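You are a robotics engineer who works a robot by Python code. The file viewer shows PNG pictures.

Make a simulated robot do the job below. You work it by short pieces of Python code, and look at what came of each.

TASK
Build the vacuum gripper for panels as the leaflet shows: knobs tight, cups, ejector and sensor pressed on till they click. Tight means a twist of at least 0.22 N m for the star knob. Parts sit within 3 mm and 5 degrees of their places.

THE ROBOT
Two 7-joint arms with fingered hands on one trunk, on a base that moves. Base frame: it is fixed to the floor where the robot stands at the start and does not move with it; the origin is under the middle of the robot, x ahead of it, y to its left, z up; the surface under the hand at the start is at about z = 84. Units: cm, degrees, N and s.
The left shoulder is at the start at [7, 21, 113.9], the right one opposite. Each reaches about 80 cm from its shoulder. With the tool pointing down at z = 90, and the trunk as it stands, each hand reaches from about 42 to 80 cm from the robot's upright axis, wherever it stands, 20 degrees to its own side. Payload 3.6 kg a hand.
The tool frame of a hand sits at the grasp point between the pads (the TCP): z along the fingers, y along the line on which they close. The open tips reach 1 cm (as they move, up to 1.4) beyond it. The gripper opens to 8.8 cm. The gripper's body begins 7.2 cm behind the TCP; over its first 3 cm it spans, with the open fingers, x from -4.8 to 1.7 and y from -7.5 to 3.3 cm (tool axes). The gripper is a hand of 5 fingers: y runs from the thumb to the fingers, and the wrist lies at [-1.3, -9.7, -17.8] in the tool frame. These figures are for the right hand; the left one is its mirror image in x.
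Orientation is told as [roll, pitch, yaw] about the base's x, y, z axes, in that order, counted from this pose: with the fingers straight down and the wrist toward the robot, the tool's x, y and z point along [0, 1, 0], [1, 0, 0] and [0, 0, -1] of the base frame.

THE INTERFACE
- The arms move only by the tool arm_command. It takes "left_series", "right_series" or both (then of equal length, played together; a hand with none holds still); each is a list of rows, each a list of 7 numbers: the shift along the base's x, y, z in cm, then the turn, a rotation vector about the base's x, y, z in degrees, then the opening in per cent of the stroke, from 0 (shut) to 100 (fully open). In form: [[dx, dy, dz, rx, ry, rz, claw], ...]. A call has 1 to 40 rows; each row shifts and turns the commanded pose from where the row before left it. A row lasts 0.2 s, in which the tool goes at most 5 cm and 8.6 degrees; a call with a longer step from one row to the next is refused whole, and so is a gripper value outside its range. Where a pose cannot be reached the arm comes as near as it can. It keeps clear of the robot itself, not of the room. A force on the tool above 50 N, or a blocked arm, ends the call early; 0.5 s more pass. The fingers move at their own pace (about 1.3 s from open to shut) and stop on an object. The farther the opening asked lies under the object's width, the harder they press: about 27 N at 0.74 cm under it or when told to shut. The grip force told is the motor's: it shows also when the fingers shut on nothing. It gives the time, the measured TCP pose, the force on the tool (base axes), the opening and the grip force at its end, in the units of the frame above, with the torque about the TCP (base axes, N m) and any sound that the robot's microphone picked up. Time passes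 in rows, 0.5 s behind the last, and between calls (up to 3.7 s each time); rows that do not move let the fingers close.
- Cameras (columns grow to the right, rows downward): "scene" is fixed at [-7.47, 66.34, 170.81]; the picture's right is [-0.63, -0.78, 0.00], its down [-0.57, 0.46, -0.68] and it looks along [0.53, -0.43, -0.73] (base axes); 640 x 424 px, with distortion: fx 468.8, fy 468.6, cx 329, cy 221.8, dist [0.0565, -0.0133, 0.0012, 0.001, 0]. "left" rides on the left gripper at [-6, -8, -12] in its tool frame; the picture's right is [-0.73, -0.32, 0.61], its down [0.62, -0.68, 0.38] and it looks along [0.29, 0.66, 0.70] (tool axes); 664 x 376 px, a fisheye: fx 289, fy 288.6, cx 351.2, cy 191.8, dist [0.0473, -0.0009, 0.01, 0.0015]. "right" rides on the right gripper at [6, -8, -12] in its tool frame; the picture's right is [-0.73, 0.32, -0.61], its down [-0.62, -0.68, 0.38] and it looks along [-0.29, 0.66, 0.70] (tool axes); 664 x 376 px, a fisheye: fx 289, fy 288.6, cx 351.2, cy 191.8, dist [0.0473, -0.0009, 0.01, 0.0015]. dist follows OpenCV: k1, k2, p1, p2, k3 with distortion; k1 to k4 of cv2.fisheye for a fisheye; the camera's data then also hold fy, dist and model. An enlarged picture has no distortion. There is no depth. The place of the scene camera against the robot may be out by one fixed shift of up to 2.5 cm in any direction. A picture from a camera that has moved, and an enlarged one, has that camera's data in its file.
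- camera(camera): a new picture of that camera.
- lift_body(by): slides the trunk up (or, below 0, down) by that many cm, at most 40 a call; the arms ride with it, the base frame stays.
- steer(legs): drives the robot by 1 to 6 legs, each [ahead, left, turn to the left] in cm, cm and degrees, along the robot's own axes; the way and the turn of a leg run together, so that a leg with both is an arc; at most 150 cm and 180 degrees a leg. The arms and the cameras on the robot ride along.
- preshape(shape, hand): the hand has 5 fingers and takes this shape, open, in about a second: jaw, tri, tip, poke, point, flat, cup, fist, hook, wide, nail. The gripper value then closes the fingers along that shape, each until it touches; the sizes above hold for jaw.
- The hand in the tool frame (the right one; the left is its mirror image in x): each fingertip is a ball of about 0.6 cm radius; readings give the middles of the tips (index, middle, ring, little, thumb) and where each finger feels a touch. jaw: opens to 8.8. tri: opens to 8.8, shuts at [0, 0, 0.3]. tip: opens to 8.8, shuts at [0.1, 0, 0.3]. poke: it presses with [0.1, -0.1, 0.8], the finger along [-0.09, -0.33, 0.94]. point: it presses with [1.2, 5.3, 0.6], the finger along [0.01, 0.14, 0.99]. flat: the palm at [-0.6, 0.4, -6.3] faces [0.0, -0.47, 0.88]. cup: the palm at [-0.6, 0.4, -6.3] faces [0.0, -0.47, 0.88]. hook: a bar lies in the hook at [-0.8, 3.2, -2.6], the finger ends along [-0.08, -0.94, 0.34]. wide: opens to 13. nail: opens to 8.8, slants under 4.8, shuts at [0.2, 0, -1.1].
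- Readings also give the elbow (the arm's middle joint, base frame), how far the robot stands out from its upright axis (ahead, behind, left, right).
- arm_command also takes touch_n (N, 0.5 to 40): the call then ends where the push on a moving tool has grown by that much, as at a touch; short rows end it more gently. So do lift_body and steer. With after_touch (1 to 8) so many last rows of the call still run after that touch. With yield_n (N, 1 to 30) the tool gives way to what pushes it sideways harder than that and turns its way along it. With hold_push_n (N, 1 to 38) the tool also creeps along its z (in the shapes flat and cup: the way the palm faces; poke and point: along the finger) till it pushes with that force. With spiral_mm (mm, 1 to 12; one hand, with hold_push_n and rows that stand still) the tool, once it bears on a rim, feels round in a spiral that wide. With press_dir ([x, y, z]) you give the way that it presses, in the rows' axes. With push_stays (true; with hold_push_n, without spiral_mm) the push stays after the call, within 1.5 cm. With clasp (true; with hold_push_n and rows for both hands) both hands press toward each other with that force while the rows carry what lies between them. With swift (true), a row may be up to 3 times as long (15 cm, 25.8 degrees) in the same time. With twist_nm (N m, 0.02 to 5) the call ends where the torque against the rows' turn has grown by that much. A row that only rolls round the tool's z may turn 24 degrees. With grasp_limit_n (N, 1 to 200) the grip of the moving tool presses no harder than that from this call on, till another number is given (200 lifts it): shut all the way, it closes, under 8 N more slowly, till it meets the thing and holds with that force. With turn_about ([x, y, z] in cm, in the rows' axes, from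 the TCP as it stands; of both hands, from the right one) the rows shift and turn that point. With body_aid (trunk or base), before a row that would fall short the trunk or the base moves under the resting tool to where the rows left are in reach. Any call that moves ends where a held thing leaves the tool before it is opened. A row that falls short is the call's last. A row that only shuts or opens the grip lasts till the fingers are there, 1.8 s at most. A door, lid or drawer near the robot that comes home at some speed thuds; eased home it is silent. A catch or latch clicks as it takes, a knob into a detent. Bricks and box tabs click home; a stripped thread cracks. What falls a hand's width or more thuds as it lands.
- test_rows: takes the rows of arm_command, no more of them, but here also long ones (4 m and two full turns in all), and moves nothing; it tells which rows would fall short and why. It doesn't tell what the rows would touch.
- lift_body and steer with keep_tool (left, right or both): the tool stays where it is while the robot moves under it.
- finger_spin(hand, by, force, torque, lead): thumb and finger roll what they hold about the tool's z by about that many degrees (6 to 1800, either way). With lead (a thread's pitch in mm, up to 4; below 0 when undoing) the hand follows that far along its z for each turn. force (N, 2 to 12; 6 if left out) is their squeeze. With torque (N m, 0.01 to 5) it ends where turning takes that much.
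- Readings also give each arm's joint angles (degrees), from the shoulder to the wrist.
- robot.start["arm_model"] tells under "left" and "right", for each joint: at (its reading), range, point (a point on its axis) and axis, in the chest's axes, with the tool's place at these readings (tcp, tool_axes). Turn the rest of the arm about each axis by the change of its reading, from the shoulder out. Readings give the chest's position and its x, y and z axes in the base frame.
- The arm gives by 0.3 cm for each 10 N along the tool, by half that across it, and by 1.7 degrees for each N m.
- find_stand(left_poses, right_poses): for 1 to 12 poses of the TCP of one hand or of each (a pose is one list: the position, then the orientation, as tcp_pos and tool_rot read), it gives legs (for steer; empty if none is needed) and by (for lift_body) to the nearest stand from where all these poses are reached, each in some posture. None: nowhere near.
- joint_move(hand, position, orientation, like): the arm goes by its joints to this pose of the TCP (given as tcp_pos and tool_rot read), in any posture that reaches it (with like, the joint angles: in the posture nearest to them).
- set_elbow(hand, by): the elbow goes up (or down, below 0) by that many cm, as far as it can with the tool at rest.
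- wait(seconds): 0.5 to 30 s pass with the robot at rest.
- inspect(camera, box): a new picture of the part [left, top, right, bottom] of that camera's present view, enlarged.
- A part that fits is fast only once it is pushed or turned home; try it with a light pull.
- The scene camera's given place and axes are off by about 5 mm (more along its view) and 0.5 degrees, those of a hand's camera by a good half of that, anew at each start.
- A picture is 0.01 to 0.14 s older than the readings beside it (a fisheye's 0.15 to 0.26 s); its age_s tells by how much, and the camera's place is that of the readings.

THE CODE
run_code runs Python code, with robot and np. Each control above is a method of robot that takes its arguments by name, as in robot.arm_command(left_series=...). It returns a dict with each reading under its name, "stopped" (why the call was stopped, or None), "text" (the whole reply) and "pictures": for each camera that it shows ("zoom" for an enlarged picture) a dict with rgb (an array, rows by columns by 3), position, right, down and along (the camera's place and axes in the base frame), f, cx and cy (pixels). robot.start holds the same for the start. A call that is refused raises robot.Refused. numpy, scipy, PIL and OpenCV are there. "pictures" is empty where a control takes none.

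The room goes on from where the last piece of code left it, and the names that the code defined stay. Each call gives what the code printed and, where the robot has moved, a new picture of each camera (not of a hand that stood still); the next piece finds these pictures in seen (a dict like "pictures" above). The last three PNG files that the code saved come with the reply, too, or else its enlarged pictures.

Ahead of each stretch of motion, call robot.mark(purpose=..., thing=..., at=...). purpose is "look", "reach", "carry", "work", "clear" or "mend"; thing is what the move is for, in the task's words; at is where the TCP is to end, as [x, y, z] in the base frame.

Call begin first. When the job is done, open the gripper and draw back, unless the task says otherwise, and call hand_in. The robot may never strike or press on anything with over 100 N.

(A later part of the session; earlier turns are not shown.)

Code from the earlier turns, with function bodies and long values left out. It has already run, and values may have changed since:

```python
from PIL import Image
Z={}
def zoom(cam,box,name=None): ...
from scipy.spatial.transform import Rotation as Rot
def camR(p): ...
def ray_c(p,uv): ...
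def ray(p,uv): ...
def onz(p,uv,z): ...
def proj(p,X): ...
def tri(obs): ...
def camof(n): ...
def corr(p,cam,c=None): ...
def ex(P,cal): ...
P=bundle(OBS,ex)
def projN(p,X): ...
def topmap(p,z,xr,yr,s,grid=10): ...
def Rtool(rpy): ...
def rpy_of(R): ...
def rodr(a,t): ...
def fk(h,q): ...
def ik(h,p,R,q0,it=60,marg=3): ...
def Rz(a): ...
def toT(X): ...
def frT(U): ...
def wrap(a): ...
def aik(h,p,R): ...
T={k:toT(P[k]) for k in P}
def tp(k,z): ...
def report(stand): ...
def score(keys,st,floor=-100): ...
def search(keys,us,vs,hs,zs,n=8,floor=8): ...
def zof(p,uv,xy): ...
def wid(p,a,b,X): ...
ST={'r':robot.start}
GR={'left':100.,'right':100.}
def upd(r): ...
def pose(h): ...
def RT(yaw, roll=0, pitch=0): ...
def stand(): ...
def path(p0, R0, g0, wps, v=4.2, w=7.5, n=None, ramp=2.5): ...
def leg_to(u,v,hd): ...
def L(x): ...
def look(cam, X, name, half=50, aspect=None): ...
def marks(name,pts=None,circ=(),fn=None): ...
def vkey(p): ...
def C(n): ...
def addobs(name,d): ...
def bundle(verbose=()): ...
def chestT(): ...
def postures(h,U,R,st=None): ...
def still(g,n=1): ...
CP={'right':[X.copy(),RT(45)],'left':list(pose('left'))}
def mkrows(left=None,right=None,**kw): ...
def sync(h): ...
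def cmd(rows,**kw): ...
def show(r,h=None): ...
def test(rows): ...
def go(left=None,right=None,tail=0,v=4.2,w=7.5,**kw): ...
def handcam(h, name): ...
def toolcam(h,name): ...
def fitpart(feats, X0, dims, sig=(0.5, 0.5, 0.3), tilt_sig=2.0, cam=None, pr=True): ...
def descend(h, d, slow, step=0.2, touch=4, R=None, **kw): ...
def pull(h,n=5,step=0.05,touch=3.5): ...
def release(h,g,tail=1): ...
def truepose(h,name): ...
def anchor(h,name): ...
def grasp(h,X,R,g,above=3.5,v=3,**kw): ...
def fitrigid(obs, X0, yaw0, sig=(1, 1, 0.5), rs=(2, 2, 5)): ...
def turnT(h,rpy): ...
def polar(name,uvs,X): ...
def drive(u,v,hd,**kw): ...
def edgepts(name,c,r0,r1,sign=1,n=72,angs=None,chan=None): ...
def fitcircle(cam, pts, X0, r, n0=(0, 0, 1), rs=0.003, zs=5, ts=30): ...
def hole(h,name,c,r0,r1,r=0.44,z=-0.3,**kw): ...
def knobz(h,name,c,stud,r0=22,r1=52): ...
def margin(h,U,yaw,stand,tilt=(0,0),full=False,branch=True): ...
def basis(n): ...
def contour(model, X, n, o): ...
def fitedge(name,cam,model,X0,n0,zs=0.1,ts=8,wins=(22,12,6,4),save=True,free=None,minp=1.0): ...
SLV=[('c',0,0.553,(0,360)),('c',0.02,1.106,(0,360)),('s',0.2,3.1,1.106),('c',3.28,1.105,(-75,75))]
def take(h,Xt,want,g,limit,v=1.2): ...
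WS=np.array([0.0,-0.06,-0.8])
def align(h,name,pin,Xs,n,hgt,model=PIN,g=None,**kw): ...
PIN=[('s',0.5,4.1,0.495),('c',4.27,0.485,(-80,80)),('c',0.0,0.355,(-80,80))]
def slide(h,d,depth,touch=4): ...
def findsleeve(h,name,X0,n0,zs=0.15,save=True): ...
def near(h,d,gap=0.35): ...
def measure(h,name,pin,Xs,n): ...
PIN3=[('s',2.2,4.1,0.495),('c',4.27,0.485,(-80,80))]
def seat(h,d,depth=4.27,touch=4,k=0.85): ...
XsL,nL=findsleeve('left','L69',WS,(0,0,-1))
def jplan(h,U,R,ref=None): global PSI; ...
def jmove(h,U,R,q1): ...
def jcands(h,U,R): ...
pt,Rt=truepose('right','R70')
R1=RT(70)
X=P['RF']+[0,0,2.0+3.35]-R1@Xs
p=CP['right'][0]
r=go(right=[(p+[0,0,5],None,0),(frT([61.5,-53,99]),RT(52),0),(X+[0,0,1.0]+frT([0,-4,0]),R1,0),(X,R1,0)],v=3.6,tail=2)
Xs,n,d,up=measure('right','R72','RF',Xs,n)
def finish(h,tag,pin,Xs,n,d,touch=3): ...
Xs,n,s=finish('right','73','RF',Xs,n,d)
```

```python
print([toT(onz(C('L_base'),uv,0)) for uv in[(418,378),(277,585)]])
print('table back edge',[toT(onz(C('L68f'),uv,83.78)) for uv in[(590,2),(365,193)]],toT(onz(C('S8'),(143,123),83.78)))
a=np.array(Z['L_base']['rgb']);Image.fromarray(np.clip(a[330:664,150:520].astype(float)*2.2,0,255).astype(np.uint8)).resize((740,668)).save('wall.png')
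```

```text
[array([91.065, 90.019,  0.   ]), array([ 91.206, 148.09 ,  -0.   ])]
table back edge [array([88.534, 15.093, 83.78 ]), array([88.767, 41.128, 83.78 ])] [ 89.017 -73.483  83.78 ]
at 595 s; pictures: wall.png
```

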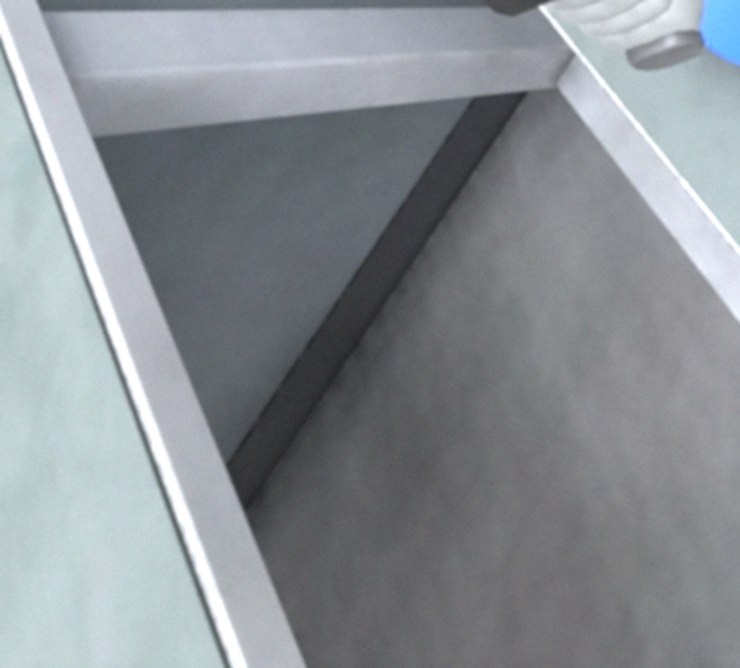

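```python
p=CP['right'][0]
robot.mark(purpose='clear',thing='sleeve',at=L(p+[0,0,4]))
release('right',42)
R1=RT(0);X=P['slvE']+[0,0,2.1]
robot.mark(purpose='reach',thing='sleeve',at=L(P['slvE']-[0,0,0.8]))
r=go(right=[(p+[0,0,4],None,42),(frT([62,-46,101]),RT(48),42),(frT([78,-58,96.5]),RT(10),42),(X+[0,0,2.5],R1,42),(X,R1,42)],tail=2)
look('right',P['slvE'],'R74',55);handcam('right','R74');pt,Rt=truepose('right','R74')
Xs,n=findsleeve('right','R74',Rt.T@(P['slvE']-pt),Rt.T@np.array([0,0,1.]),zs=0.06)
```

```text
dev [ 0.002  0.032 -0.01 ] [ 0.003 -0.1   -0.   ]
right T [ 58.68  -31.058  96.68 ] rpy [ 0.   0.  69.8] F [0.0, -0.5, 0.2] Fm [0.03, -0.21, 0.41] M [-0.02, -0.01, 0.0] w 3.72 g 0.1 q [80.5, 37.9, -77.0, 114.2, 82.2, -62.6, 6.2] touch None
  t 596.8 stopped: None ["right joints allow a turn about the tool's z of: [150.0, -90.0]"]
test: 17 ['every row is in reach']
dev [-0.051 -0.144 -0.098] [-0.298  0.203  0.101]
right T [ 84.227 -59.683  89.17 ] rpy [-0.2  0.3  0.1] F [0.2, 0.4, -0.6] Fm [0.44, 0.31, -0.42] M [0.02, 0.03, 0.0] w 3.71 g 0.0 q [77.0, 37.9, -76.9, 57.9, 64.5, -54.2, 23.9] touch None
  t 600.4 stopped: None ["right joints allow a turn about the tool's z of: [70.0, -40.0]"]
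R74 top [ 0.163 -0.019  2.072] tilt [-0.099 -0.714] inliers 145 / 155 
axis at tip level [ 0.16  -0.041  0.28 ]
at 600 s; pictures: scene, right, R74.png
```

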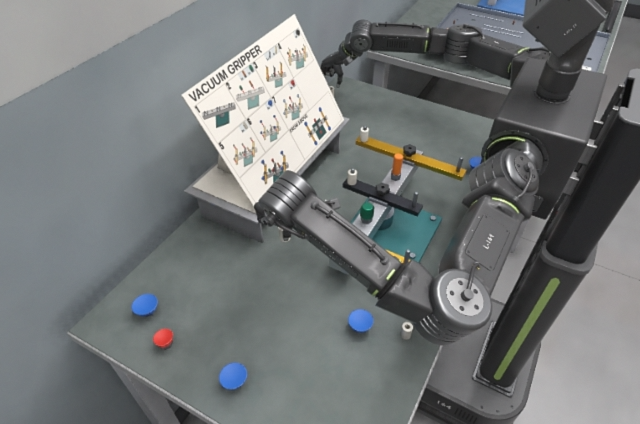

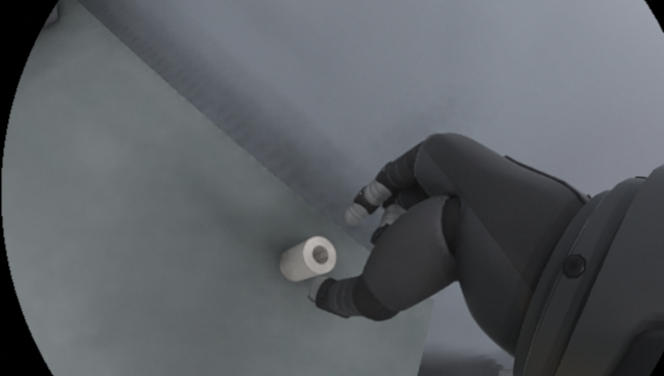

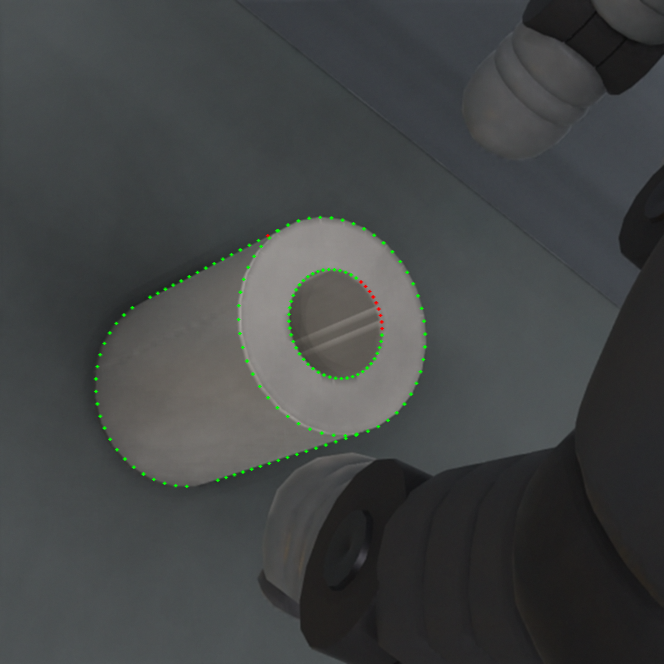

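```python
r=take('right',Xs,np.array([0.04,-0.08,-0.8]),38,7)
look('right',pose('right')[0]-[0,0,0.5],'R75',55);handcam('right','R75')
XsR,nR=findsleeve('right','R75',WS,(0,0,-1))
assert abs(XsR[0])<0.3 and r['right_grip_force']>2
p=CP['right'][0]
robot.mark(purpose='carry',thing='sleeve',at=L(P['RN']+[0,0,-1.7]))
r=go(right=[(p+[0,0,4]+frT([-0.5,0,0]),None,0),(frT([74,-56,98.5]),RT(20),0),(frT([61,-50,104.5]),RT(55),0)],v=3.6)
r=drive(-14,-17,0)
st=stand()
for h,ks,sg in(('right',('RN','MN'),1),('left',('LN','MN'),-1)):
    for k in ks:print(h,k,[(y*sg,round(margin(h,T[k]+[0,0,3],y*sg,st))) for y in(0,20,40,60,80,100)])
for h,k,sg in(('left','slvF',-1),('left','blueD',-1),('left','blueB',-1),('right','blueC',1),('right','redB',1)):print(k,[(y*sg,round(margin(h,T[k],y*sg,st))) for y in(-20,0,20,40,60,80)])
look('left',pose('left')[0]-[0,0,0.5],'L76',55);handcam('left','L76');XsL,nL=findsleeve('left','L76',XsL,nL)
```

```text
move [ 0.058  0.12  -2.872]
test: 7 ['every row is in reach']
dev [-0.168 -0.006 -0.071] [-0.148 -0.033  0.175]
right T [ 84.155 -59.46   86.3  ] rpy [-0.2  0.1  0.2] F [0.6, 0.6, -0.6] Fm [-0.02, -0.08, 0.01] M [-0.01, -0.01, 0.0] w 1.41 g 6.6 q [74.3, 37.0, -77.0, 56.5, 63.2, -51.3, 24.3] touch [[0.07, 0.87, 0.37], None, None, None, [-0.05, -1.14, 0.25]]
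  t 603.4 stopped: None ["right joints allow a turn about the tool's z of: [70.0, -40.0]"]
[[-0.07, 1.24, 0.4], [-0.77, -0.26, -4.51], [-2.09, -0.57, -5.16], [-3.04, -0.64, -5.6], [-0.01, -1.61, 0.31]]
R75 top [-0.111 -0.175 -0.889] tilt [ 0.157 -0.264] inliers 112 / 155 
axis at tip level [-0.114 -0.169  0.28 ]
test: 13 ['every row is in reach']
dev [ 0.045 -0.083 -0.16 ] [0.12  0.075 0.3  ]
right T [ 61.045 -50.083 104.34 ] rpy [ 0.1 -0.1 55.3] F [1.4, 0.1, 0.0] Fm None M [0.01, -0.02, -0.01] w 1.41 g 6.6 q [83.4, 64.9, -66.0, 113.9, 98.6, -70.6, -5.7] touch [[-0.05, 0.93, 0.33], None, None, None, [0.02, -1.17, 0.29]]
  t 606.6 stopped: None ["right joints allow a turn about the tool's z of: [130.0, -60.0]"]
left T [ 27.599  27.716 104.44 ] rpy [ -0.3   0.1 -39.7] F [1.0, 0.9, -0.6] Fm None M [0.04, -0.01, 0.01] w 1.61 g 3.2 q [123.9, 96.4, -104.9, 101.2, 110.6, -78.1, -33.0] touch [[-0.03, 1.19, 0.31], None, None, None, [-0.06, -0.99, 0.25]]
right T [ 33.82  -37.134 104.15 ] rpy [ 0.3  0.  54.9] F [-0.3, -0.1, 0.2] Fm None M [0.0, -0.01, 0.0] w 1.41 g 6.3 q [83.5, 64.7, -66.0, 113.7, 98.6, -70.7, -5.8] touch [[-0.01, 0.93, 0.34], None, None, None, [0.04, -1.13, 0.33]]
  t 608.8 stopped: None []
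stand (np.float64(-13.8), np.float64(-17.3), 0.1, 113.64)
right RN [(0, 12), (20, 15), (40, 19), (60, 26), (80, 29), (100, 19)]
right MN [(0, 9), (20, 24), (40, 33), (60, 36), (80, 36), (100, 23)]
left LN [(0, 13), (-20, 16), (-40, 21), (-60, 26), (-80, 23), (-100, 15)]
left MN [(0, 9), (-20, 25), (-40, 32), (-60, 36), (-80, 33), (-100, 21)]
slvF [(20, 6), (0, 8), (-20, 13), (-40, 19), (-60, 27), (-80, 28)]
blueD [(20, 20), (0, 29), (-20, 34), (-40, 38), (-60, 34), (-80, 22)]
blueB [(20, 1), (0, -99), (-20, -99), (-40, -99), (-60, -99), (-80, -99)]
blueC [(-20, 10), (0, 12), (20, 17), (40, 23), (60, 31), (80, 28)]
redB [(-20, 9), (0, 5), (20, 4), (40, 6), (60, 11), (80, 18)]
L76 top [-0.219 -0.021 -0.902] tilt [-1.815  0.171] inliers 113 / 155 
axis at tip level [-0.182 -0.024  0.28 ]
at 609 s; pictures: scene, right, left, R75.png, L76.png
```

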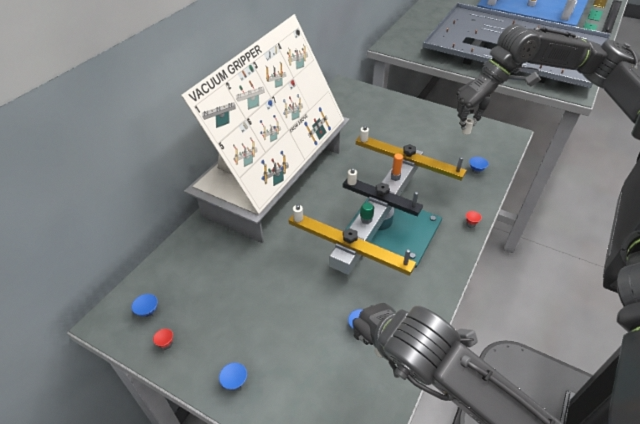

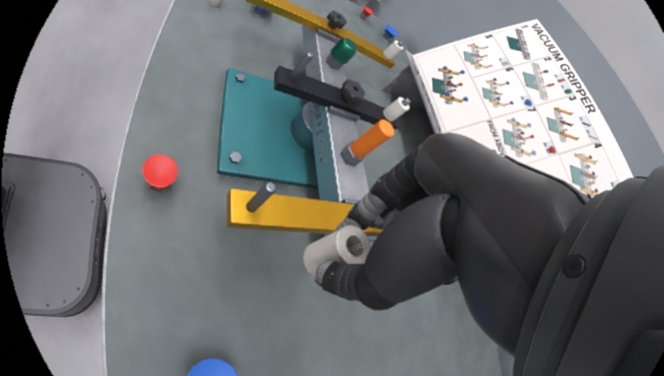

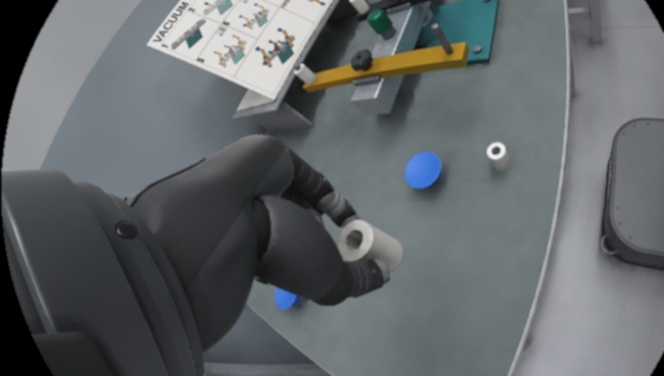

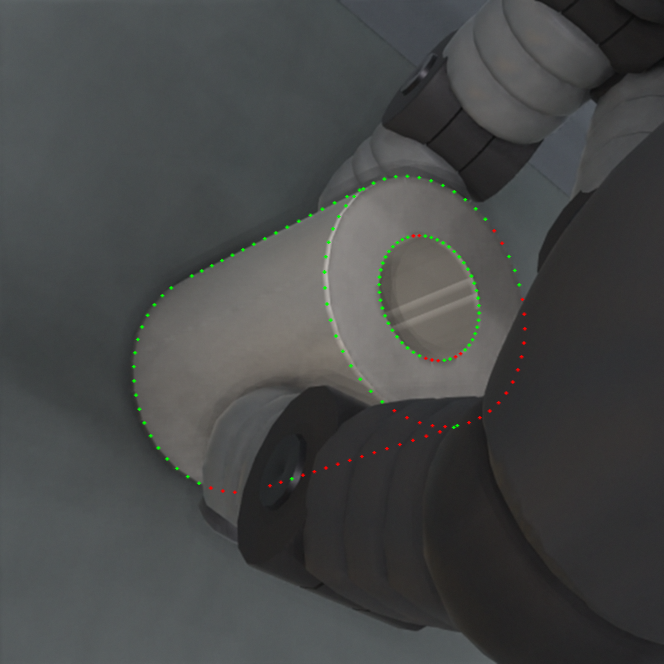

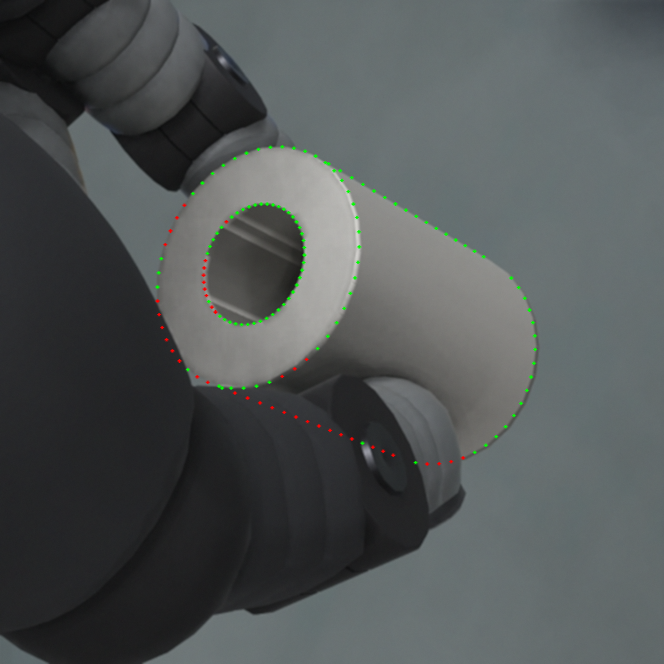

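```python
import inspect as _i
print(SLV,PIN,PIN3)
print(stand(),GR,XsR,nR,XsL,nL)
for h in('left','right'): print(h,toT(pose(h)[0]),ST['r'][h+'_tool_rot'],[k for k in ST['r'] if 'joint' in k], ST['r'].get(h+'_joints'))
r=robot.camera(camera='scene');Image.fromarray(r['pictures']['scene']['rgb']).resize((1280,848),Image.LANCZOS).save('S_now.png')
```

```text
[('c', 0, 0.553, (0, 360)), ('c', 0.02, 1.106, (0, 360)), ('s', 0.2, 3.1, 1.106), ('c', 3.28, 1.105, (-75, 75))] [('s', 0.5, 4.1, 0.495), ('c', 4.27, 0.485, (-80, 80)), ('c', 0.0, 0.355, (-80, 80))] [('s', 2.2, 4.1, 0.495), ('c', 4.27, 0.485, (-80, 80))]
(np.float64(-13.8), np.float64(-17.3), 0.1, 113.64) {'left': 0.0, 'right': 0.0} [-0.111 -0.175 -0.889] [ 0.003 -0.005 -1.   ] [-0.219 -0.021 -0.902] [-0.032  0.003 -0.999]
left [ 27.599  27.716 104.44 ] [-0.3, 0.1, -17.8] ['left_joint angles', 'right_joint angles'] None
right [ 33.82  -37.134 104.15 ] [0.3, 0.0, 76.8] ['left_joint angles', 'right_joint angles'] None
at 609 s; pictures: S_now.png
```

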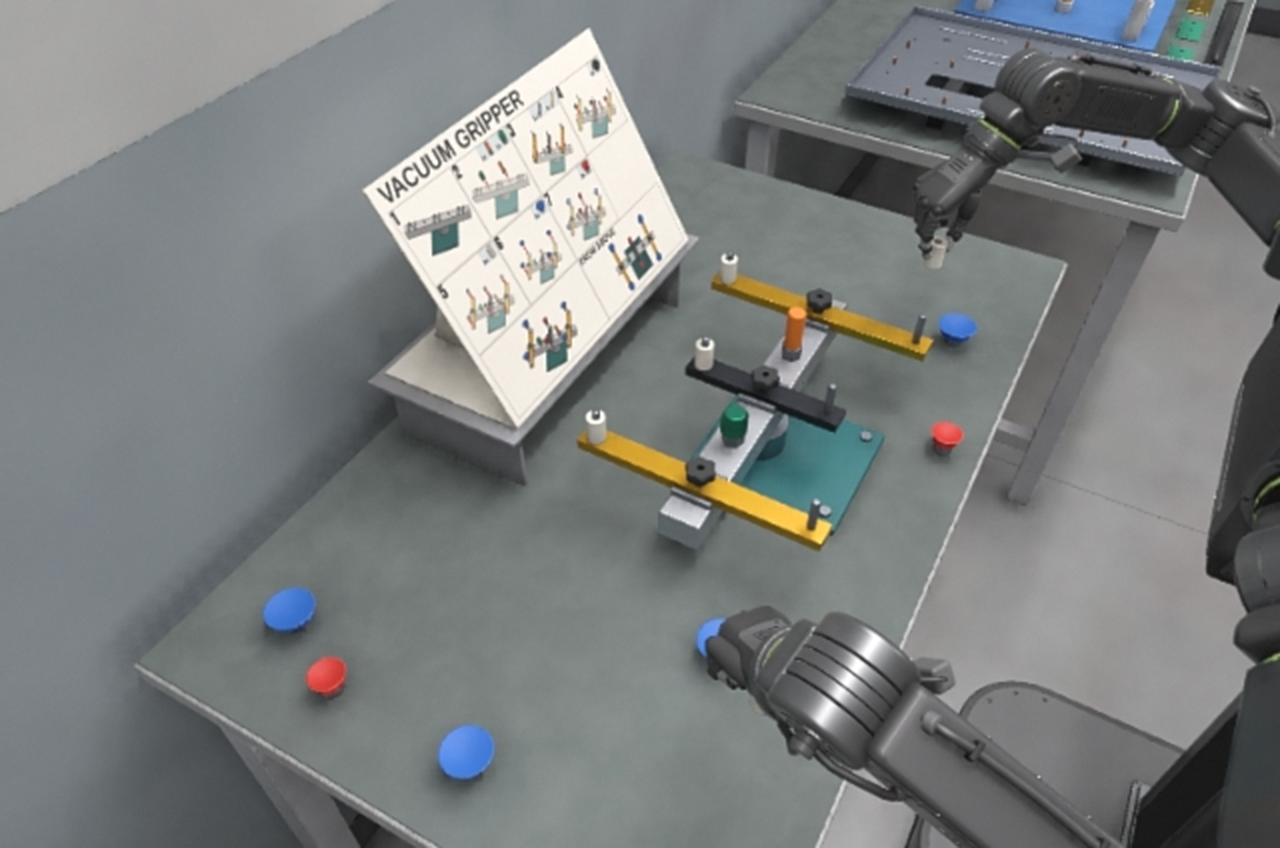

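```python
R1=RT(60);R2=RT(-58)
XR=P['RN']+[0,0,1.6+3.35]-R1@XsR;XL=P['LN']+[0,0,1.6+3.35]-R2@XsL
print(toT(XR),toT(XL))
robot.mark(purpose='carry',thing='white sleeves',at=L(XR))
r=go(right=[(XR+[0,0,0.6],R1,None),(XR,R1,None)],left=[(XL+frT([0,3,1.2]),R2,None),(XL,R2,None)],v=3.5,tail=1)
XsR,nR,dR,upR=measure('right','Rn1','RN',XsR,nR)
XsL,nL,dL,upL=measure('left','Ln1','LN',XsL,nL)
```

```text
[ 32.22  -30.9   102.455] [ 32.504   2.972 102.437]
test: 11 ['every row is in reach']
dev [-0.097  0.189 -0.097] [ 0.103 -0.199  0.   ]
dev [0.003 0.088 0.065] [ 0.071 -0.212 -0.1  ]
left T [ 32.407   3.16  102.34 ] rpy [  0.2  -0.1 -58. ] F [0.4, -0.2, -1.3] Fm None M [0.01, -0.02, -0.01] w 1.54 g 3.0 q [117.2, 68.0, -109.0, 116.3, 109.7, -55.0, -13.8] touch [[-0.06, 1.1, 0.3], None, None, None, [0.08, -0.92, 0.28]]
right T [ 32.223 -30.812 102.52 ] rpy [-0.2 -0.1 59.9] F [0.5, -0.3, -1.4] Fm None M [0.01, 0.01, 0.01] w 1.41 g 7.1 q [82.4, 57.6, -67.3, 118.3, 93.4, -69.1, 0.7] touch [[-0.08, 0.87, 0.37], None, None, None, [0.02, -1.07, 0.33]]
  t 611.4 stopped: None ["left joints allow a turn about the tool's z of: [70.0, -140.0]", "right joints allow a turn about the tool's z of: [150.0, -80.0]"]
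Rn1 top [-0.093 -0.134 -0.884] tilt [0.003 1.05 ] inliers 114 / 155 
axis at tip level [-0.093 -0.155  0.28 ]
Rn1 top [ 41.523 -16.846  98.395] tilt [ 0.007 -0.007] inliers 54 / 54 
pin [ 32.243 -31.118  98.395] known [ 32.229 -31.107  98.394] part bottom [ 32.109 -31.087 100.1  ] lean [0.384 0.913] move [ 0.133 -0.032 -1.705]
Ln1 top [-0.224 -0.011 -0.921] tilt [-2.626  1.978] inliers 127 / 155 
axis at tip level [-0.168 -0.053  0.28 ]
Ln1 top [28.967 14.802 98.391] tilt [-0.    -0.005] inliers 54 / 54 
pin [32.398  2.929 98.391] known [32.307  2.873 98.389] part bottom [ 32.19    3.211 100.1  ] lean [-1.437 -3.063] move [ 0.208 -0.281 -1.709]
at 611 s; pictures: scene, right, left, Rn1.png, Ln1.png
```

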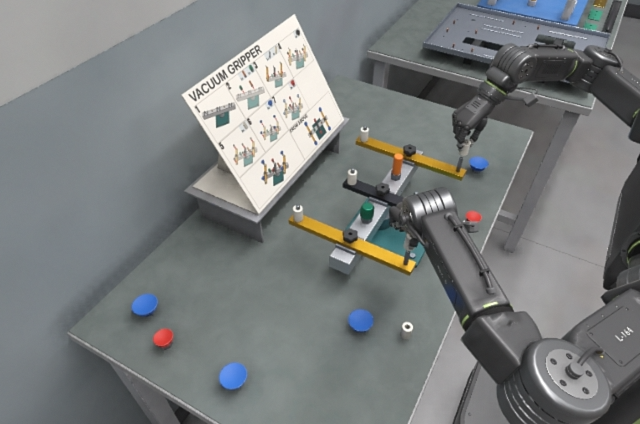

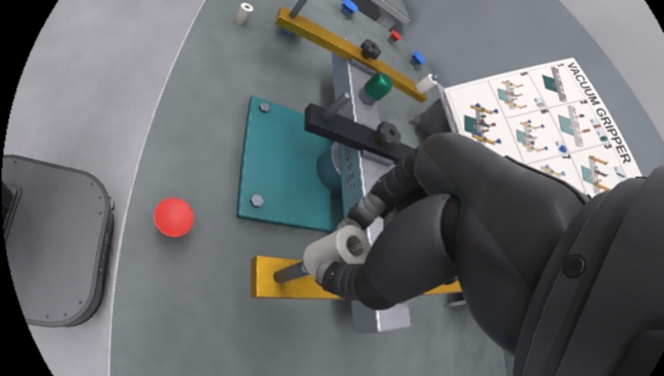

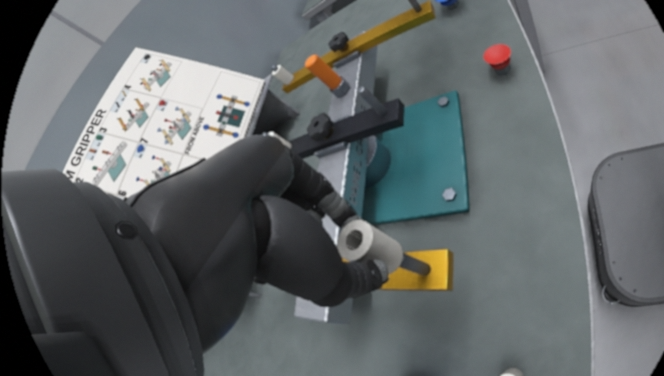

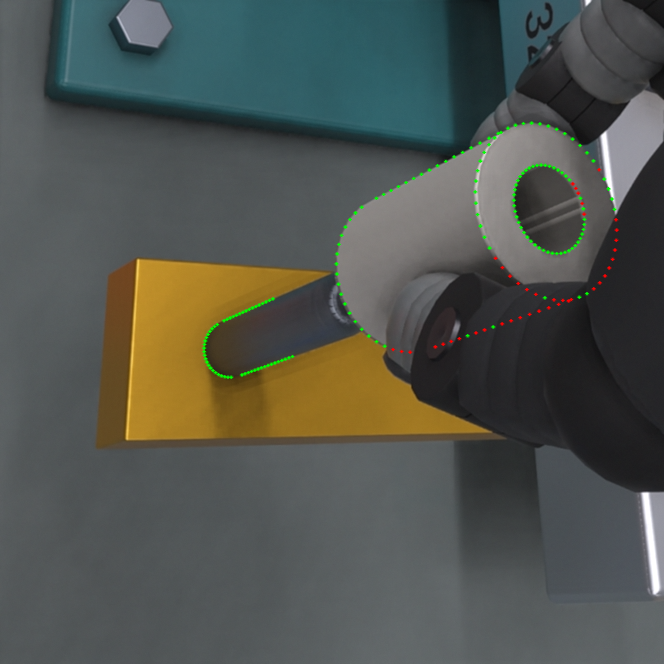

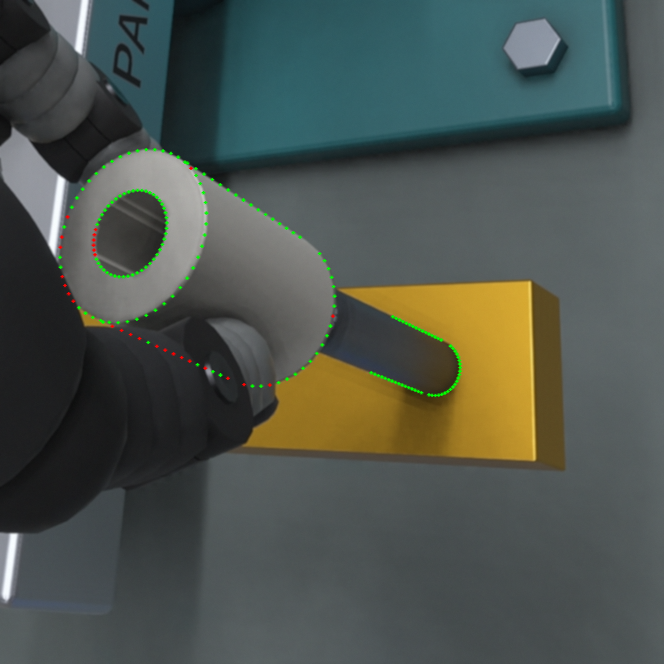

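```python
robot.mark(purpose='carry',thing='white sleeve',at=L(P['RN']+[0,0,3.35-4.27-0.88]))
XsR,nR,s=finish('right','n1','RN',XsR,nR,dR)
```

```text
dev [-0.217  0.057  0.129] [ 0.053 -0.159 -0.075]
right T [ 32.141 -30.855 101.25 ] rpy [-0.2 -0.1 59.9] F [0.6, -0.4, 0.0] Fm None M [-0.01, 0.01, -0.02] w 1.47 g 6.8 q [80.7, 58.1, -67.9, 119.0, 92.0, -67.6, 0.4] touch [[-0.03, 0.84, 0.44], None, None, None, [-0.05, -1.06, 0.2]]
  t 612.6 stopped: None ["right joints allow a turn about the tool's z of: [150.0, -80.0]"]
Rn1a top [-0.124 -0.139 -0.889] tilt [0.183 1.315] inliers 112 / 155 
axis at tip level [-0.127 -0.166  0.28 ]
Rn1a top [ 41.461 -16.815  98.394] tilt [ 0.006 -0.005] inliers 54 / 54 
pin [ 32.197 -31.066  98.394] known [ 32.229 -31.107  98.394] part bottom [ 32.127 -31.089  98.703] lean [0.309 1.284] move [ 0.07   0.023 -0.309]
test: 19 ['every row is in reach']
resync [-0.085 -0.032  0.359] [ 0.04  -0.119 -0.056]
right T [ 32.28  -30.911  96.68 ] rpy [-0.2 -0.1 59.9] F [0.0, -0.2, 0.6] Fm None M [-0.03, 0.03, -0.02] w 1.7 g 7.0 q [76.7, 59.1, -72.0, 119.6, 87.4, -61.8, -0.6] touch [[0.14, 0.84, 0.26], None, None, None, [-0.01, -1.25, 0.24]]
  t 617.2 stopped: stopped in row 19 (right hand): the force on the tool changed by as much as was asked; the commanded pose now lies on the row's line, as far along as the tool got ["right joints allow a turn about the tool's z of: [160.0, -90.0]", "stopped in row 19 (right hand): the force on the tool changed by as much as was asked; the commanded pose now lies on the row's line, as far along as the tool got"]
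hand went past the tip by 4.26
Rn1b top [-0.113 -0.165 -0.847] tilt [-0.444  0.084] inliers 101 / 155 
axis at tip level [-0.104 -0.167  0.28 ]
sleeve top [ 32.186 -31.123  97.473] [ 0.305 -0.149]
at 617 s; pictures: scene, right, Rn1a.png, Rn1b.png
```

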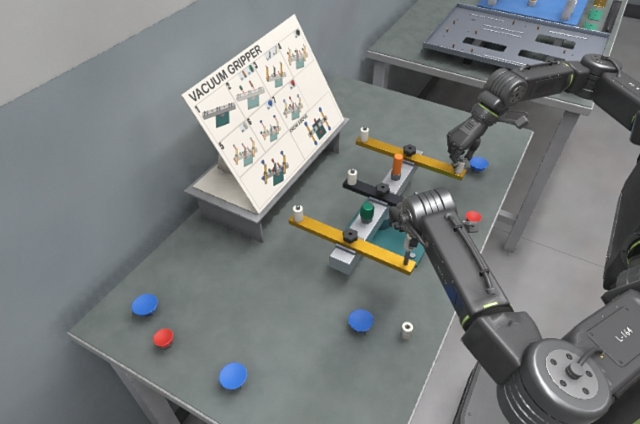

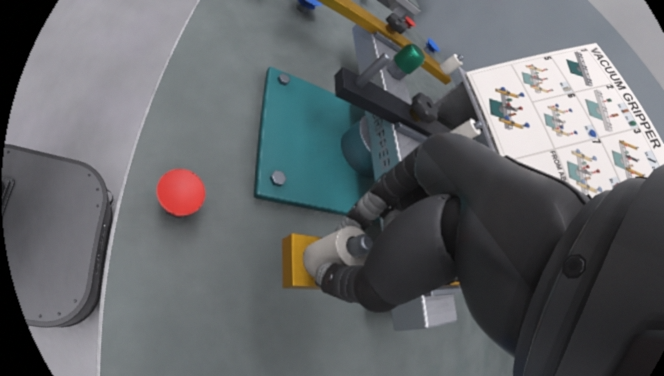

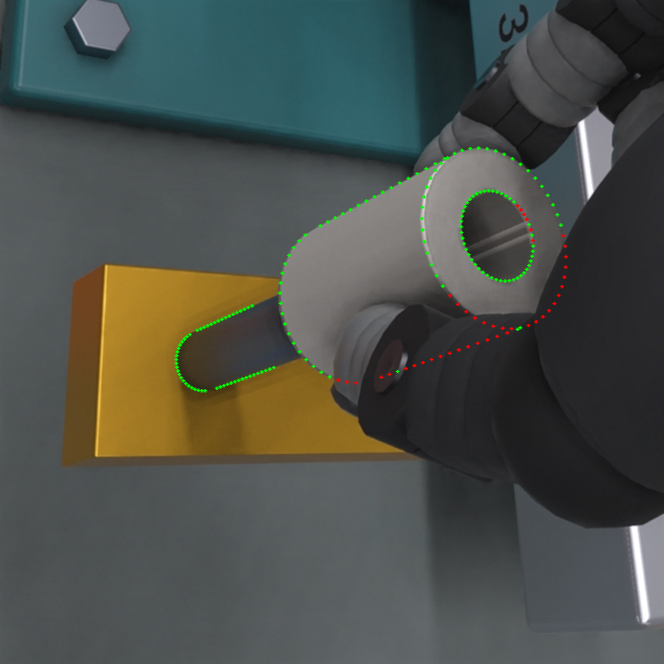

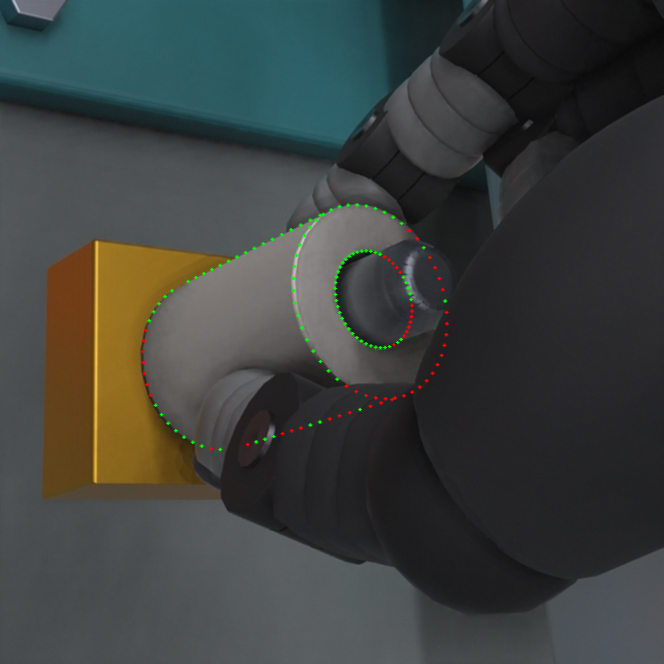

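```python
def upright(up):
    a=np.cross(up,[0,0,1.]);s=np.linalg.norm(a);return Rot.from_rotvec(a/max(s,1e-9)*np.arcsin(s)).as_matrix()
def near2(h,d,up,Xb_tool,gap=0.35):
    # bring the part's bottom to gap over the target and set it upright
    p,R=CP[h];Q=upright(up);pb=R@Xb_tool;tgt=p+d+[0,0,gap]+pb-Q@pb
    return go(**{h:[(p+(tgt-p)*[1,1,0.55],Q@R,None),(tgt,Q@R,None)]},v=0.6,w=1.5,tail=1)
robot.mark(purpose='carry',thing='white sleeve',at=L(P['LN']+[0,0,3.35-4.27-0.9]))
near2('left',dL,upL,XsL-3.35*nL,gap=0.4)
XsL,nL,dL,upL=measure('left','Ln1a','LN',XsL,nL)
```

```text
test: 7 ['every row is in reach']
dev [-0.061 -0.002  0.07 ] [ 0.274 -0.124  0.063]
left T [ 32.687   2.865 101.17 ] rpy [ -2.5  -1.8 -57.9] F [-0.9, 0.7, 0.5] Fm None M [0.02, -0.01, 0.02] w 1.68 g 2.8 q [114.1, 68.3, -108.7, 114.9, 112.0, -52.5, -16.3] touch [[0.06, 0.99, 0.3], None, None, None, [0.09, -1.02, 0.24]]
  t 619.8 stopped: None ["left joints allow a turn about the tool's z of: [60.0, -140.0]"]
Ln1a top [-0.161 -0.092 -0.886] tilt [-2.723 -0.306] inliers 130 / 155 
axis at tip level [-0.106 -0.086  0.28 ]
Ln1a top [28.939 14.799 98.391] tilt [-0.001 -0.008] inliers 54 / 54 
pin [32.371  2.937 98.391] known [32.307  2.873 98.389] part bottom [32.507  2.866 98.718] lean [-1.321  1.758] move [-0.137  0.071 -0.327]
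at 620 s; pictures: scene, left, Ln1a.png
```

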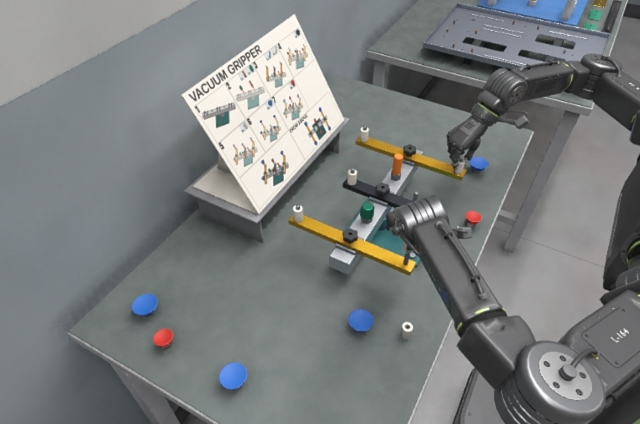

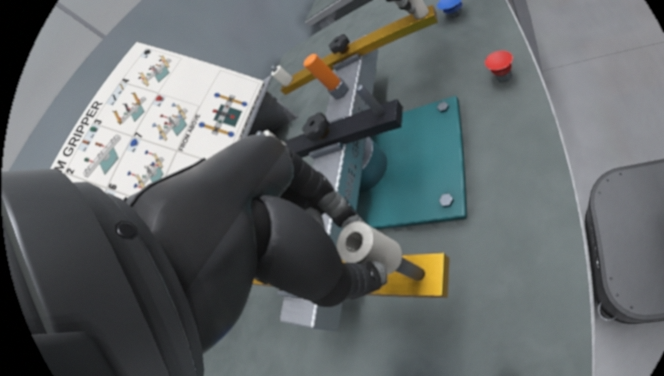

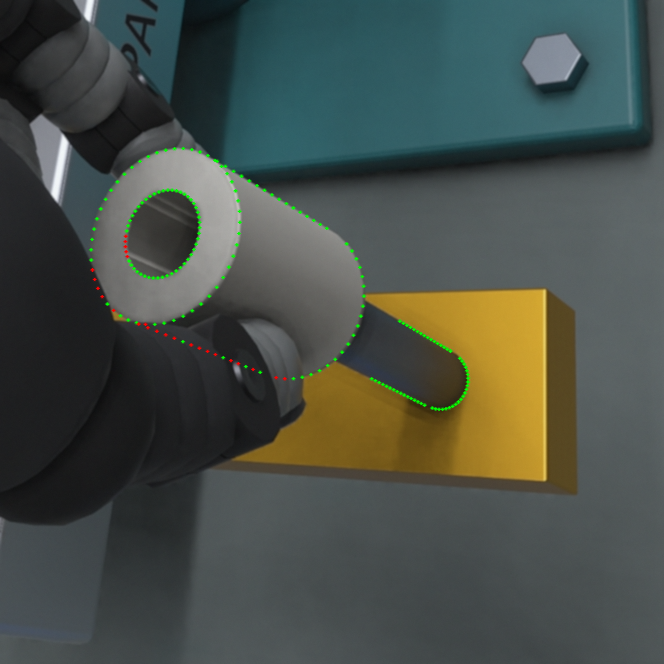

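```python
r,s=seat('left',dL,touch=3)
look('left',P['LN']-[0,0,1.5],'Ln1b',70);handcam('left','Ln1b')
XsL,nL=findsleeve('left','Ln1b',XsL,nL,zs=0.25);pt,Rt=truepose('left','Ln1b');print('sleeve top',toT(pt+Rt@XsL),np.degrees(toT(Rt@nL))[:2])
for h,k,ys in(('left','slvF',(-40,-50,-60,-70,-80)),('right','blueC',(40,50,60,70,80)),('left','blueD',(-30,-40,-50,-60)),('right','redB',(60,70,80,90,100))):
    print(k,T[k],[(y,round(margin(h,[T[k][0],T[k][1],86.4],y,stand()))) for y in ys])
for h,k,ys in(('left','MN',(-40,-50,-60,-70,-80)),('right','RN',(40,50,60,70,80)),('left','LN',(-30,-40,-50,-60,-70)),('right','MN',(50,60,70,80,90))):
    print(k,T[k],[(y,round(margin(h,[T[k][0],T[k][1],100],y,stand()))) for y in ys])
```

```text
test: 19 ['every row is in reach']
resync [-0.037 -0.005  0.359] [ 0.147 -0.174  0.047]
left T [32.58   2.919 96.63 ] rpy [ -2.5  -1.9 -57.9] F [0.3, 0.3, 0.4] Fm None M [-0.03, -0.01, 0.01] w 1.53 g 4.0 q [108.4, 68.9, -110.3, 116.1, 107.6, -47.2, -17.1] touch [[0.07, 0.99, 0.27], None, None, None, [0.16, -0.97, 0.33]]
  t 624.1 stopped: stopped in row 19 (left hand): the force on the tool changed by as much as was asked; the commanded pose now lies on the row's line, as far along as the tool got ["left joints allow a turn about the tool's z of: [80.0, -150.0]", "stopped in row 19 (left hand): the force on the tool changed by as much as was asked; the commanded pose now lies on the row's line, as far along as the tool got"]
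hand went past the tip by 4.21
Ln1b top [-0.235 -0.074 -1.045] tilt [-2.688  1.933] inliers 107 / 155 
axis at tip level [-0.173 -0.119  0.28 ]
sleeve top [32.247  2.869 97.797] [-0.143 -0.166]
slvF [27.061 12.352 87.168] [(-40, 19), (-50, 23), (-60, 27), (-70, 29), (-80, 29)]
blueC [ 29.544 -46.361  86.784] [(40, 23), (50, 27), (60, 31), (70, 34), (80, 28)]
blueD [36.077 15.605 86.784] [(-30, 38), (-40, 38), (-50, 35), (-60, 34)]
redB [ 24.518 -25.177  86.705] [(60, 11), (70, 15), (80, 18), (90, 22), (100, 26)]
MN [ 37.202 -14.011  98.387] [(-40, 33), (-50, 37), (-60, 36), (-70, 36), (-80, 34)]
RN [ 32.229 -31.107  98.394] [(40, 19), (50, 22), (60, 26), (70, 30), (80, 29)]
LN [32.307  2.873 98.389] [(-30, 18), (-40, 21), (-50, 24), (-60, 26), (-70, 27)]
MN [ 37.202 -14.011  98.387] [(50, 37), (60, 36), (70, 36), (80, 35), (90, 29)]
at 624 s; pictures: scene, left, Ln1b.png
```

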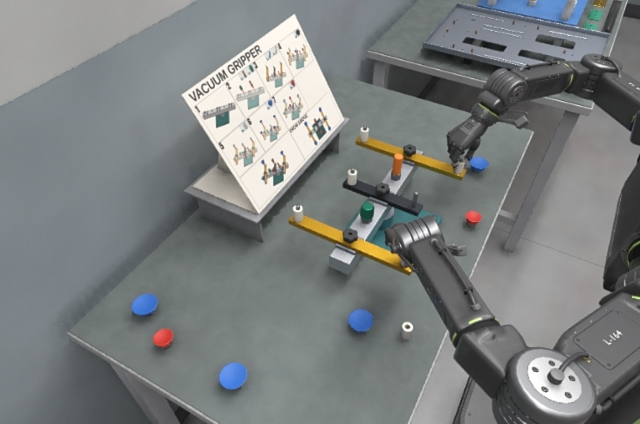

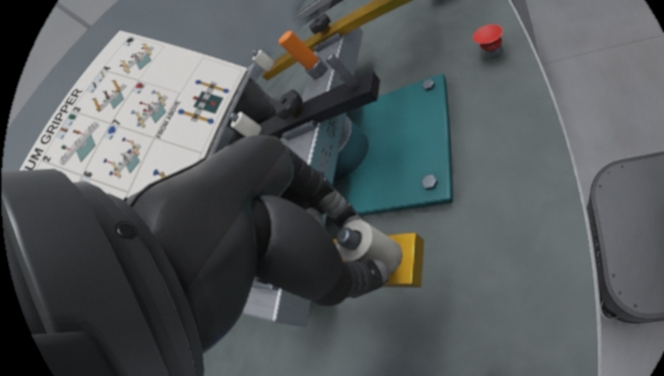

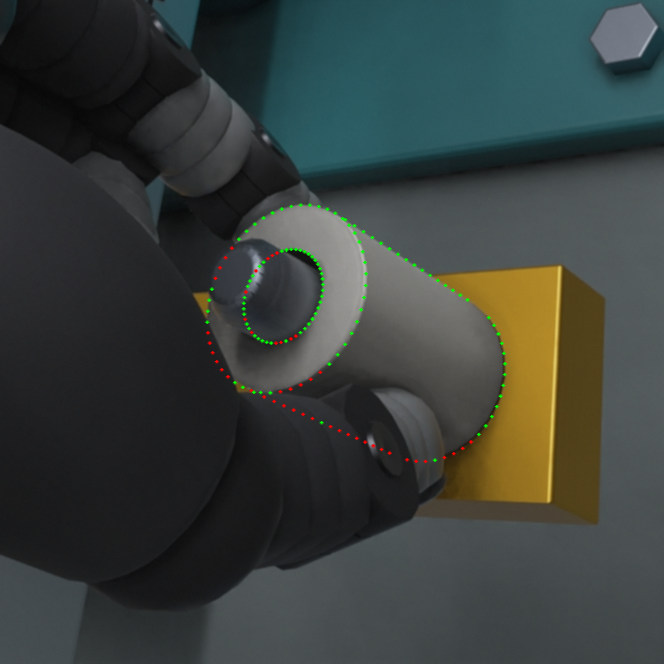

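```python
robot.mark(purpose='clear',thing='white sleeves',at=L(CP['left'][0]+[0,0,4]))
cmd({'left_series':still(44,1),'right_series':still(44,1)})
pL,RL=CP['left'];pR,RR=CP['right'];R2=RT(-65);R1=RT(65)
XL=P['slvF']+[0,0,2.1];XR=P['blueC']+[0,0,4.0]
robot.mark(purpose='reach',thing='white sleeve and blue cup',at=L(XL))
r=go(left=[(pL+[0,0,3.0],RL,44),(pL+frT([-1,2.5,4.4]),None,44),(XL+frT([0.3,-0.6,7.5]),R2,44),(XL+[0,0,2.5],R2,43),(XL,R2,43)],
     right=[(pR+[0,0,3.0],RR,44),(pR+frT([-0.5,-3,4.4]),None,55),(XR+frT([0.2,1.5,5]),R1,90),(XR,R1,100)],v=3.0,tail=1)
r=upd(robot.preshape(shape='tri',hand='right'));GR['right']=100;show(r,'right');print(r['right_fingertips'])
look('left',P['slvF']-[0,0,1],'Ls6',60);handcam('left','Ls6')
look('right',P['blueC']-[0,0,0.8],'Rc1',70);handcam('right','Rc1')
for n_ in('Ls6','Rc1'): Image.fromarray(Z[n_]['rgb']).save(n_+'.png')
```

```text
dev [ 0.011 -0.026  0.   ] [0. 0. 0.]
dev [ 0.028 -0.011 -0.05 ] [0. 0. 0.]
left T [32.591  2.893 96.63 ] rpy [ -2.5  -1.9 -57.9] F [-0.5, 0.3, 0.5] Fm [-0.27, 0.2, 0.24] M [0.01, 0.05, -0.02] w 3.71 g 0.0 q [108.5, 68.9, -110.3, 116.1, 107.6, -47.2, -17.0] touch None
right T [ 32.308 -30.922  96.63 ] rpy [-0.2 -0.1 59.9] F [0.1, 0.4, 0.7] Fm [-0.18, -0.14, 0.34] M [0.01, -0.01, 0.0] w 3.8 g 0.0 q [76.7, 59.1, -72.1, 119.6, 87.3, -61.8, -0.7] touch None
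  t 625.9 stopped: None ["left joints allow a turn about the tool's z of: [80.0, -150.0]", "right joints allow a turn about the tool's z of: [160.0, -90.0]"]
test: 12 ['every row is in reach']
dev [-0.123  0.099 -0.168] [-0.292  0.273  0.1  ]
dev [-0.317  0.134  0.026] [ 0.3   -0.017 -0.4  ]
left T [26.938 12.451 89.1  ] rpy [ -0.4   0.  -64.9] F [0.8, 0.1, -0.7] Fm None M [-0.03, -0.01, -0.02] w 3.72 g 0.1 q [98.1, 85.7, -110.8, 116.7, 111.0, -49.5, -45.5] touch None
right T [ 29.227 -46.227  90.81 ] rpy [ 0.  -0.3 64.6] F [-0.5, -0.2, 1.3] Fm None M [-0.01, -0.01, 0.02] w 7.72 g 0.0 q [62.6, 82.0, -69.1, 113.6, 107.9, -55.7, -41.6] touch None
  t 628.5 stopped: None ["left joints allow a turn about the tool's z of: [80.0, -90.0]", "right joints allow a turn about the tool's z of: [80.0, -40.0]"]
right T [ 29.22  -46.192  90.82 ] rpy [-0.  -0.2 64.6] F [-0.4, -0.4, 0.4] Fm None M [0.02, -0.02, 0.06] w 7.91 g 0.0 q [62.7, 81.9, -69.1, 113.6, 107.8, -55.7, -41.5] touch None
  t 629.5 stopped: None []
[[0.71, 5.04, 0.24], [-0.81, 4.76, 0.39], [-2.1, -0.6, -4.68], [-2.99, -0.68, -5.08], [0.1, -5.05, 0.08]]
at 630 s; pictures: scene, right, left, Ls6.png, Rc1.png
```

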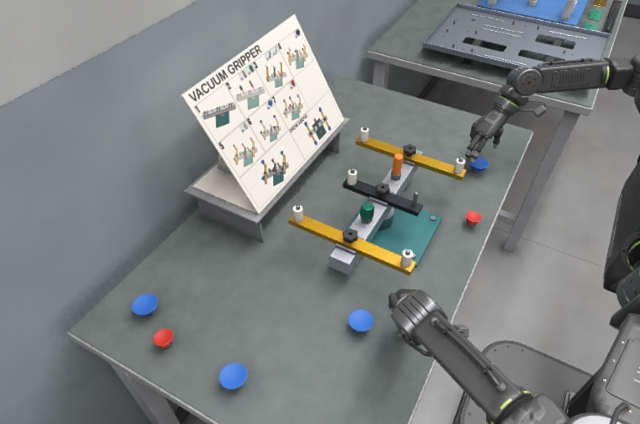

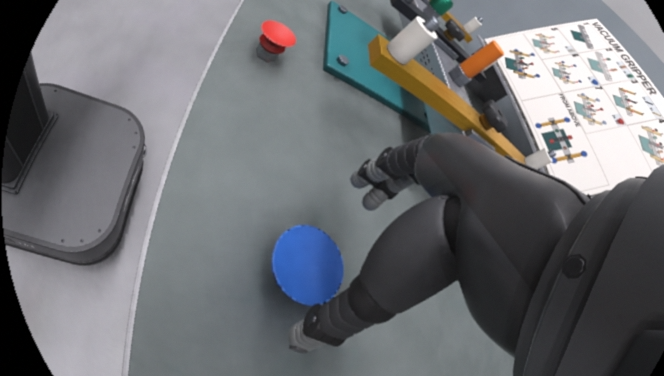

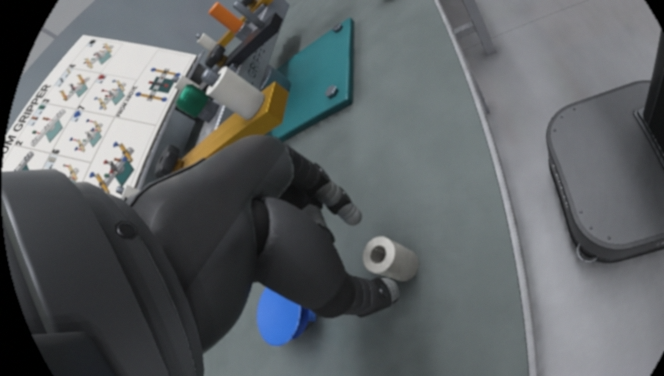

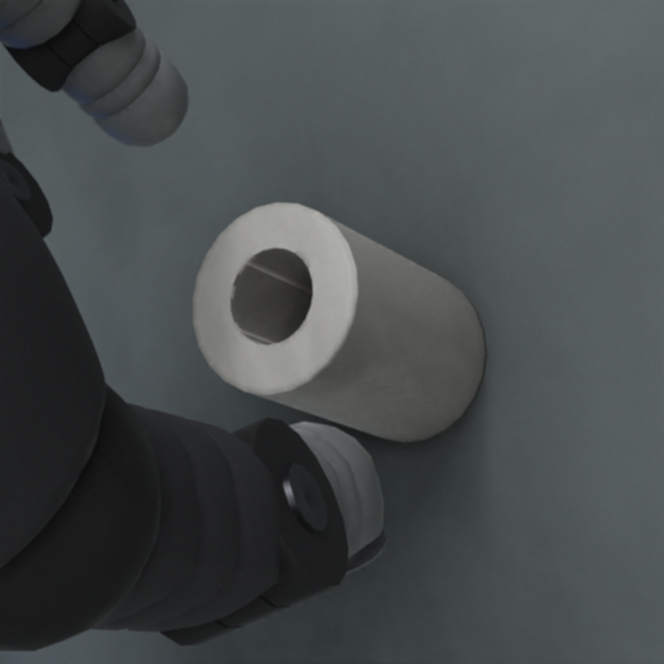

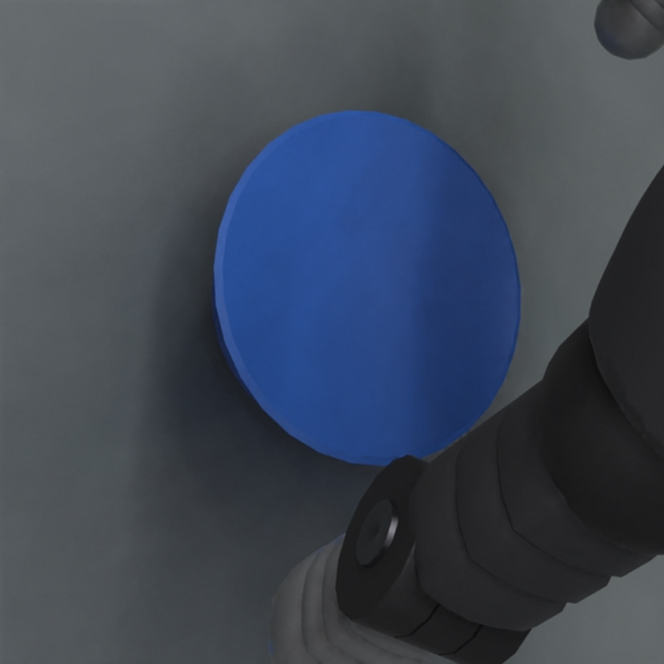

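```python
Xs_,n_=fitedge('Ls6',C('Ls6'),SLV,P['slvF'],(0,0,1),zs=0.01,ts=0.05,save=False)
pt,Rt=truepose('left','Ls6');XtL=Rt.T@(Xs_-pt);print('slvF',toT(Xs_),'in tool',XtL)
look('left',P['blueD']-[0,0,1.2],'Lb1',50);look('right',P['redB']-[0,0,1.2],'Rb1',32)
look('scene',P['blueD']-[0,0,1.2],'Sb1',30)
for n_ in('Lb1','Rb1','Sb1'): Image.fromarray(Z[n_]['rgb']).save(n_+'.png')
```

```text
Ls6 top [20.492 21.589 87.189] tilt [-0.067 -0.041] inliers 154 / 155 
slvF [27.066 12.388 87.189] in tool [0.174 0.13  1.99 ]
at 632 s; pictures: Lb1.png, Rb1.png, Sb1.png
```

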